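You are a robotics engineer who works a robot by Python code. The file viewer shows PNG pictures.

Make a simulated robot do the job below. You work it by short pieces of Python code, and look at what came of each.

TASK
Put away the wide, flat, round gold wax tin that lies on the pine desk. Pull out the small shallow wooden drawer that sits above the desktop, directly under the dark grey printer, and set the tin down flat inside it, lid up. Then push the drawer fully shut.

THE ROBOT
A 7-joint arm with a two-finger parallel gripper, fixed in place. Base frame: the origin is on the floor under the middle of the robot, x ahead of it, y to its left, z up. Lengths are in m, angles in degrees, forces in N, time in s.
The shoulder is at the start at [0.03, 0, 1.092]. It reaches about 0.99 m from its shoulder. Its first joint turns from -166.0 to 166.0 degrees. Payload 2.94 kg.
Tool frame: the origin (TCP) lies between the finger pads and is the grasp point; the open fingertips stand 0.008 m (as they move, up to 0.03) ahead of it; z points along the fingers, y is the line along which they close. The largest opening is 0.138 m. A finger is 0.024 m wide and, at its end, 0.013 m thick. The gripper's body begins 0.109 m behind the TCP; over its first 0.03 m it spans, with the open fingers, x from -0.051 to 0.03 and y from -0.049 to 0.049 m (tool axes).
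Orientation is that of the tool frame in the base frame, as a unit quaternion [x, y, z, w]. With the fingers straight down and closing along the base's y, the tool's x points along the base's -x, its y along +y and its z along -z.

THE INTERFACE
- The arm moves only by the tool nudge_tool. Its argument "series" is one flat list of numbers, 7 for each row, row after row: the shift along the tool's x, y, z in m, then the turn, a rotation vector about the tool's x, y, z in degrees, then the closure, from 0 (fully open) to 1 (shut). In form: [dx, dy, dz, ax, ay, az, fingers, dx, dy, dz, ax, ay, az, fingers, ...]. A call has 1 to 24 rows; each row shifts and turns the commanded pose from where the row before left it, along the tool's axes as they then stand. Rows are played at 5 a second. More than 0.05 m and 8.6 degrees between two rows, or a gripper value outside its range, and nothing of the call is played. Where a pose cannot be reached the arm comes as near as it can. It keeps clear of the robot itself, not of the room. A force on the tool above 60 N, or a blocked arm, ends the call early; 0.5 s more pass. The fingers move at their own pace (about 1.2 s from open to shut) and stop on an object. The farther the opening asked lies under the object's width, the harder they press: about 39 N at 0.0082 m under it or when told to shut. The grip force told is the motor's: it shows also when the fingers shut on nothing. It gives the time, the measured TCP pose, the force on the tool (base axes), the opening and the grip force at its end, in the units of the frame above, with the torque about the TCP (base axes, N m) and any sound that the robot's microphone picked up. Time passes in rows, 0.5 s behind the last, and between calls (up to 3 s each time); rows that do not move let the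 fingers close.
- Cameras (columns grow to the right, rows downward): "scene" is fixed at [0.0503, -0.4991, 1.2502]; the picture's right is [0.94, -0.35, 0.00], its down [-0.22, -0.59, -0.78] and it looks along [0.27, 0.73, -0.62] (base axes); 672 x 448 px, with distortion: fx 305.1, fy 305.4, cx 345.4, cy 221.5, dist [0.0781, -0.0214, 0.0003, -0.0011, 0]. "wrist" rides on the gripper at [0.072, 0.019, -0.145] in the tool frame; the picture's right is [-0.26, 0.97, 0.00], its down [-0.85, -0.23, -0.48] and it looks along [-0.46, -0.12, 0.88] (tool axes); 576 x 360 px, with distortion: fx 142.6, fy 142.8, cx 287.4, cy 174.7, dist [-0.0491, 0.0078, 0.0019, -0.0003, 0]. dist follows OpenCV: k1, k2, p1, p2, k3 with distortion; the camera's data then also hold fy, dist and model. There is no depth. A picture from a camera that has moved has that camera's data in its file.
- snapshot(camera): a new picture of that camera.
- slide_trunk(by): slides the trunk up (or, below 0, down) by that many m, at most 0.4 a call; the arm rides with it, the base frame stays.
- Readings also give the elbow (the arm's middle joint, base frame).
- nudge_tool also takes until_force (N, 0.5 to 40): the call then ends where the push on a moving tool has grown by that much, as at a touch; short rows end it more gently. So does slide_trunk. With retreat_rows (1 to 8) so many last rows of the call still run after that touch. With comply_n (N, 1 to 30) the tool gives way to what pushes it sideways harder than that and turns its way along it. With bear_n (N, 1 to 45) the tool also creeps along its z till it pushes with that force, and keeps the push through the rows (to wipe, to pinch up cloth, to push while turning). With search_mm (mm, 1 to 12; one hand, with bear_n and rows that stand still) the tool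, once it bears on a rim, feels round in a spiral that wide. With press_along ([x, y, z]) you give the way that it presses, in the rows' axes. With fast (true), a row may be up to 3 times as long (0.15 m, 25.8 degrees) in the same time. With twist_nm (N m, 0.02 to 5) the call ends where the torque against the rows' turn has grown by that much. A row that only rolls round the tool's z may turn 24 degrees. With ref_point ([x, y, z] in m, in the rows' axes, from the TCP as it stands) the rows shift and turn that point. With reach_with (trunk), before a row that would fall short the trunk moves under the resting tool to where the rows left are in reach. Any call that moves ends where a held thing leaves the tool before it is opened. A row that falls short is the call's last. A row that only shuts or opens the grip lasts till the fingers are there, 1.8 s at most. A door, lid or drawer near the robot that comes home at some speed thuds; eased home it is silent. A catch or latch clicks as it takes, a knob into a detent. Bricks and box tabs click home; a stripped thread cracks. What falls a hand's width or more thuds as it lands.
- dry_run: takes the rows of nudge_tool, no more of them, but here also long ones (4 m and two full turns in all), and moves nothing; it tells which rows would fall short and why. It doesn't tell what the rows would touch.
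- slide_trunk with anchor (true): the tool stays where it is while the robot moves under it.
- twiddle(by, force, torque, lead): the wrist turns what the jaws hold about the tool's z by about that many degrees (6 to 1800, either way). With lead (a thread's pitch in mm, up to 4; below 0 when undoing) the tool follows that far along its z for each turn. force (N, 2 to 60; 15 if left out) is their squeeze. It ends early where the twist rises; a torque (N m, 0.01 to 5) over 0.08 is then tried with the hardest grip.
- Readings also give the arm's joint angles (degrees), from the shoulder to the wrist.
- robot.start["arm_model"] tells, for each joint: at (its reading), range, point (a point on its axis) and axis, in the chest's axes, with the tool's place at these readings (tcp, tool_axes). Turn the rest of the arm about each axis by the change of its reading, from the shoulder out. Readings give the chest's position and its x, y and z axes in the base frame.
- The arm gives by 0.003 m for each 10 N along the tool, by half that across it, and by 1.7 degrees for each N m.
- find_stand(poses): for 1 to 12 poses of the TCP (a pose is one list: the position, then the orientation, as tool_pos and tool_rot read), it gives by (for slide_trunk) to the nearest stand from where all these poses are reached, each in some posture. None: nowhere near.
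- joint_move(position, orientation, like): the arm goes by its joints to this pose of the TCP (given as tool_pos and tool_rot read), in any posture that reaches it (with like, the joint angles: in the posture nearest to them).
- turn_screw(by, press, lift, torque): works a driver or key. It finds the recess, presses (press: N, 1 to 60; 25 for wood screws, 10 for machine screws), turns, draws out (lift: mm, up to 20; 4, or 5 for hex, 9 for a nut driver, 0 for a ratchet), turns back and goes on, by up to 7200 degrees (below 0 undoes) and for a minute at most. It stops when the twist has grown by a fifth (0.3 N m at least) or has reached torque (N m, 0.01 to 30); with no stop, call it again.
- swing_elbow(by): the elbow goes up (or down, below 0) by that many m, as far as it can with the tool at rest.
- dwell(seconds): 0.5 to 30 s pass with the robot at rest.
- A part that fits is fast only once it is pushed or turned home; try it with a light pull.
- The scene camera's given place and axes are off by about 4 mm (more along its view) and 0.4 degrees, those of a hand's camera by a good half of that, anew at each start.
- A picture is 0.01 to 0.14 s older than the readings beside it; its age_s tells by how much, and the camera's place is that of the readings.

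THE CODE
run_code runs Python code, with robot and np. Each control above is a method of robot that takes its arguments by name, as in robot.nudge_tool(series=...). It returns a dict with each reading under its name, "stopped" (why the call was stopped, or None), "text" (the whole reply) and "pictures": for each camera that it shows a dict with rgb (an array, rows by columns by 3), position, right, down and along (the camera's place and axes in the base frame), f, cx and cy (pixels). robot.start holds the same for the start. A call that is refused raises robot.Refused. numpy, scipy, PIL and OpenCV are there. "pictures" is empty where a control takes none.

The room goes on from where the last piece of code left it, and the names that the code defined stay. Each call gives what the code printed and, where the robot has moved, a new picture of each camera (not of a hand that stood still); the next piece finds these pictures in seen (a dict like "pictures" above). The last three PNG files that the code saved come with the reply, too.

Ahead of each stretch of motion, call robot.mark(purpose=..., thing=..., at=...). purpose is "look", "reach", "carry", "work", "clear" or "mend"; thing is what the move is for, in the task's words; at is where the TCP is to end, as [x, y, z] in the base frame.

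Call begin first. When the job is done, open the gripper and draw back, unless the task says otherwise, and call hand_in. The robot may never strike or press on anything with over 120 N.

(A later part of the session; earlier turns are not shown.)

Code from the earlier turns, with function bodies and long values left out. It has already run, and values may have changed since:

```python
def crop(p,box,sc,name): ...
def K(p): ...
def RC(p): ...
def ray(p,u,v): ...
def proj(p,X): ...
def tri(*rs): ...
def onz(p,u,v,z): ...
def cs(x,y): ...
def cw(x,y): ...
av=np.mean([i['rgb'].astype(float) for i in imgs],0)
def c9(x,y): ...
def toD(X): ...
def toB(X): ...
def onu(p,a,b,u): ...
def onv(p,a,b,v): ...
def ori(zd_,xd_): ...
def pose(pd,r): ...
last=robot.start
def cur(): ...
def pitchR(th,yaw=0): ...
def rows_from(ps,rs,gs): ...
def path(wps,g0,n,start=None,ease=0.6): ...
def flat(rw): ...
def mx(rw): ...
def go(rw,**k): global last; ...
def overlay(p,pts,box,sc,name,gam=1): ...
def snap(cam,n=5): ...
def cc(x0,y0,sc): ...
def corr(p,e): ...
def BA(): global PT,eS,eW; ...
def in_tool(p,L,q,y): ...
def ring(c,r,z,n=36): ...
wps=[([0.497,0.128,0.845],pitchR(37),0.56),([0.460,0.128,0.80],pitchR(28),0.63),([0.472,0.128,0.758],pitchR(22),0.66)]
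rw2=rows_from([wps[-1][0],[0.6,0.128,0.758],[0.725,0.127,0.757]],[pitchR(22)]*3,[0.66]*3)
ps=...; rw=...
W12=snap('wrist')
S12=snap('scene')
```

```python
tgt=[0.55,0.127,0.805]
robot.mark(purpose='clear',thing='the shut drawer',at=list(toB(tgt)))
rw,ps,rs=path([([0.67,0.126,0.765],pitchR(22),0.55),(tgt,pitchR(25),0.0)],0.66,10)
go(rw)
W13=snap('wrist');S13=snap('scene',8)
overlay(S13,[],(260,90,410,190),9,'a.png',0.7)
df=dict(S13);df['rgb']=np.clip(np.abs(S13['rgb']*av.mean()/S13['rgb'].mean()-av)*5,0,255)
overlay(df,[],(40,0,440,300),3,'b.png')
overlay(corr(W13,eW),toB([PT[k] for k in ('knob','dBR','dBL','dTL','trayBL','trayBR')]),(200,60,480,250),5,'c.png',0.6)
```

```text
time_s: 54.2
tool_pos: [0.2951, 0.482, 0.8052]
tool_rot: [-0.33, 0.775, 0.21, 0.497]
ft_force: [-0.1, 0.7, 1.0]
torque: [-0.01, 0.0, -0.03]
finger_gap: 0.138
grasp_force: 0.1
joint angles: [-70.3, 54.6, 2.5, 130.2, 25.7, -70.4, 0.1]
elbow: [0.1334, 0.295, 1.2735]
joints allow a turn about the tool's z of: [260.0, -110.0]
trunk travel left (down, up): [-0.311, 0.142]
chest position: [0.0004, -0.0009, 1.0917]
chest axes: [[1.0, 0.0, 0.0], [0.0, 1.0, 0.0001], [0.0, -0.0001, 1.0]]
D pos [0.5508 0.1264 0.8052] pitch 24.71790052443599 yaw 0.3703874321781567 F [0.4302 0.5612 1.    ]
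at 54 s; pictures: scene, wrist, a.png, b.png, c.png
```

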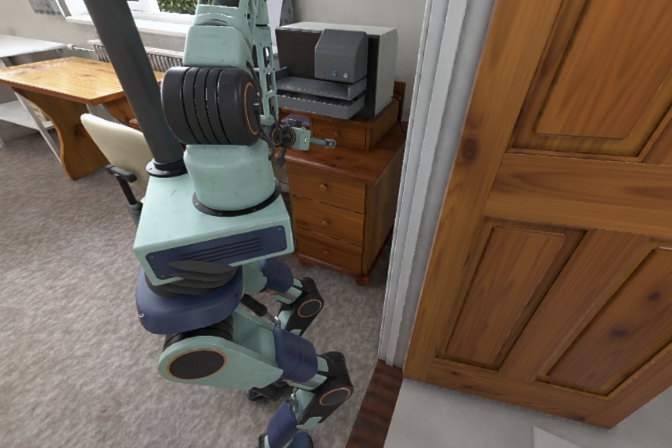

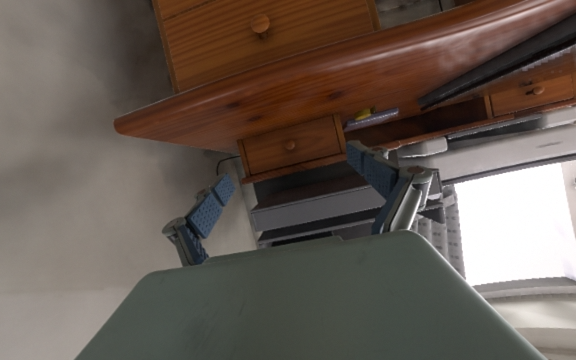

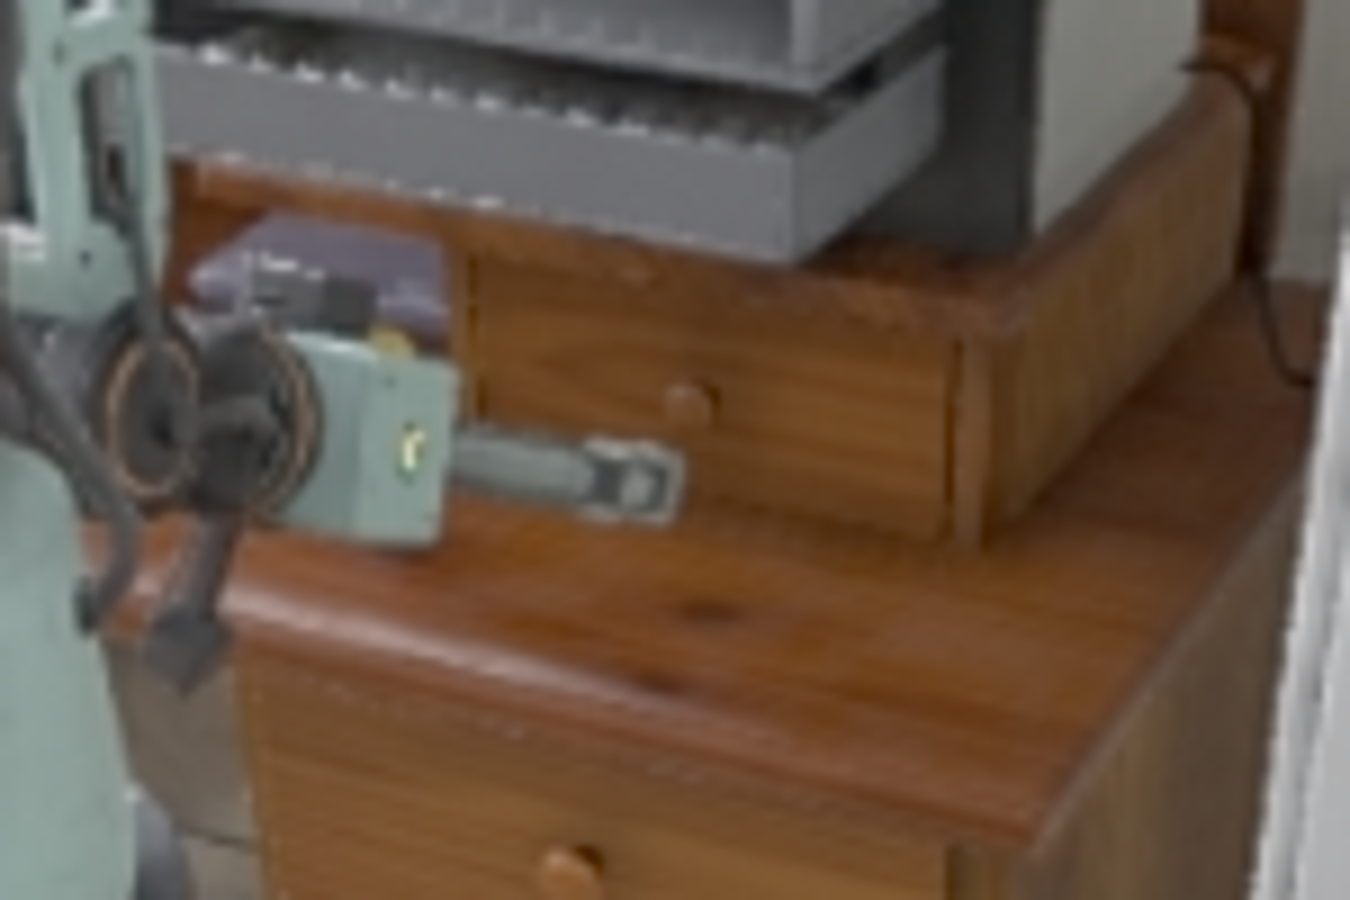

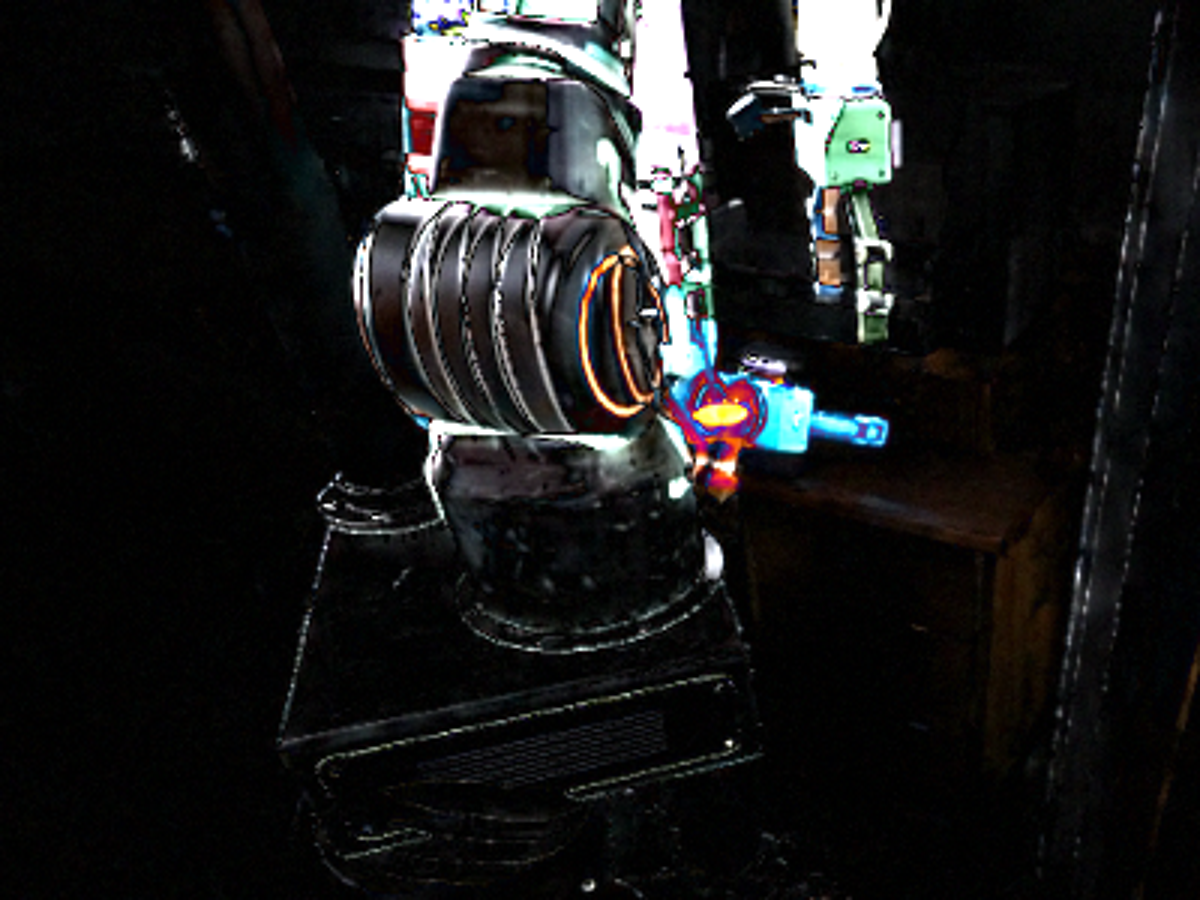

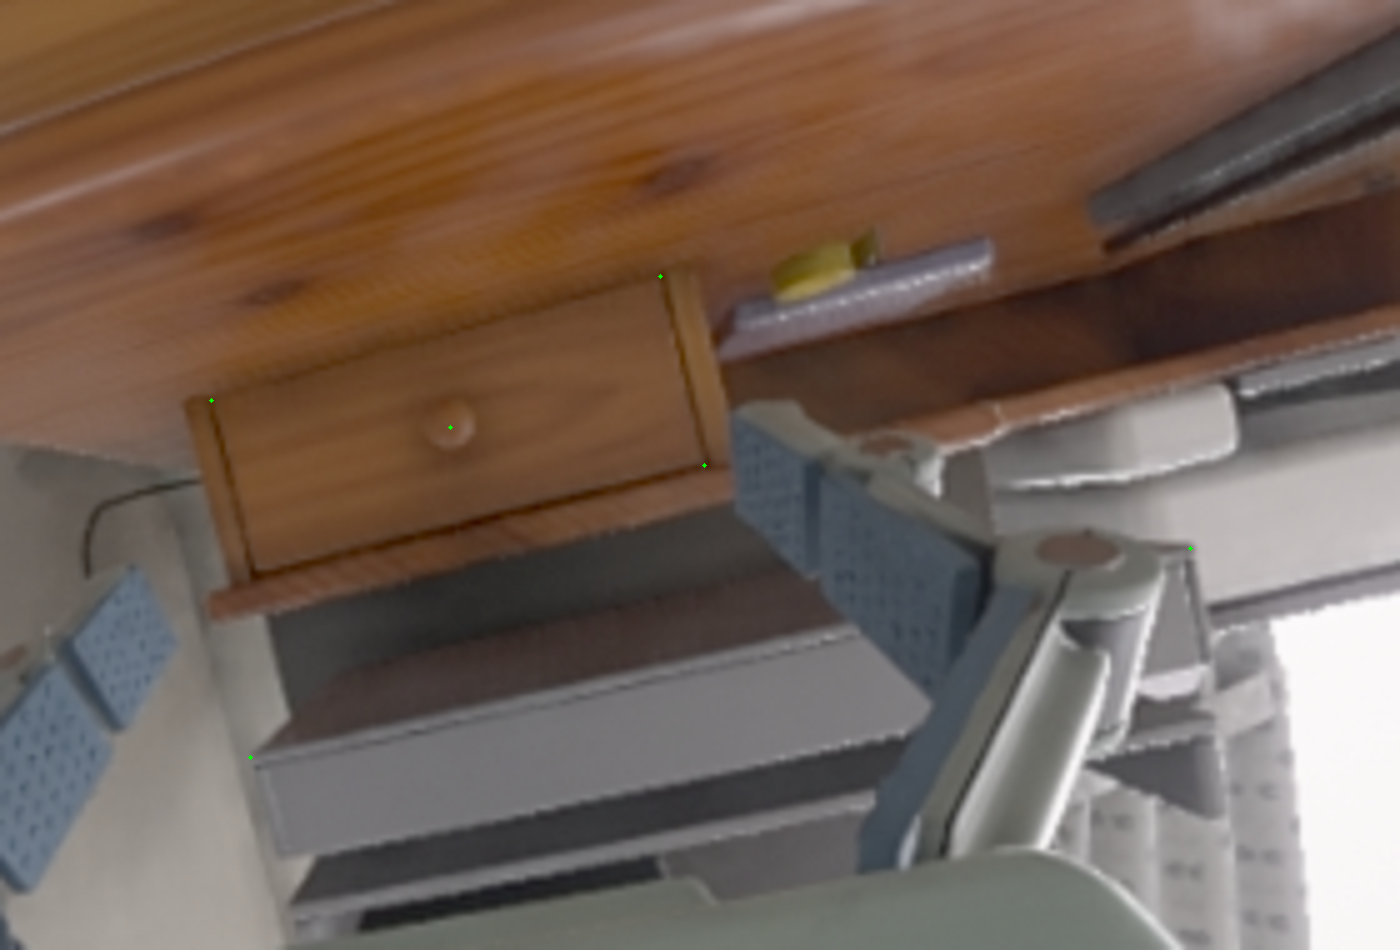

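Request:
hand_in()

```text
Handed in.
```

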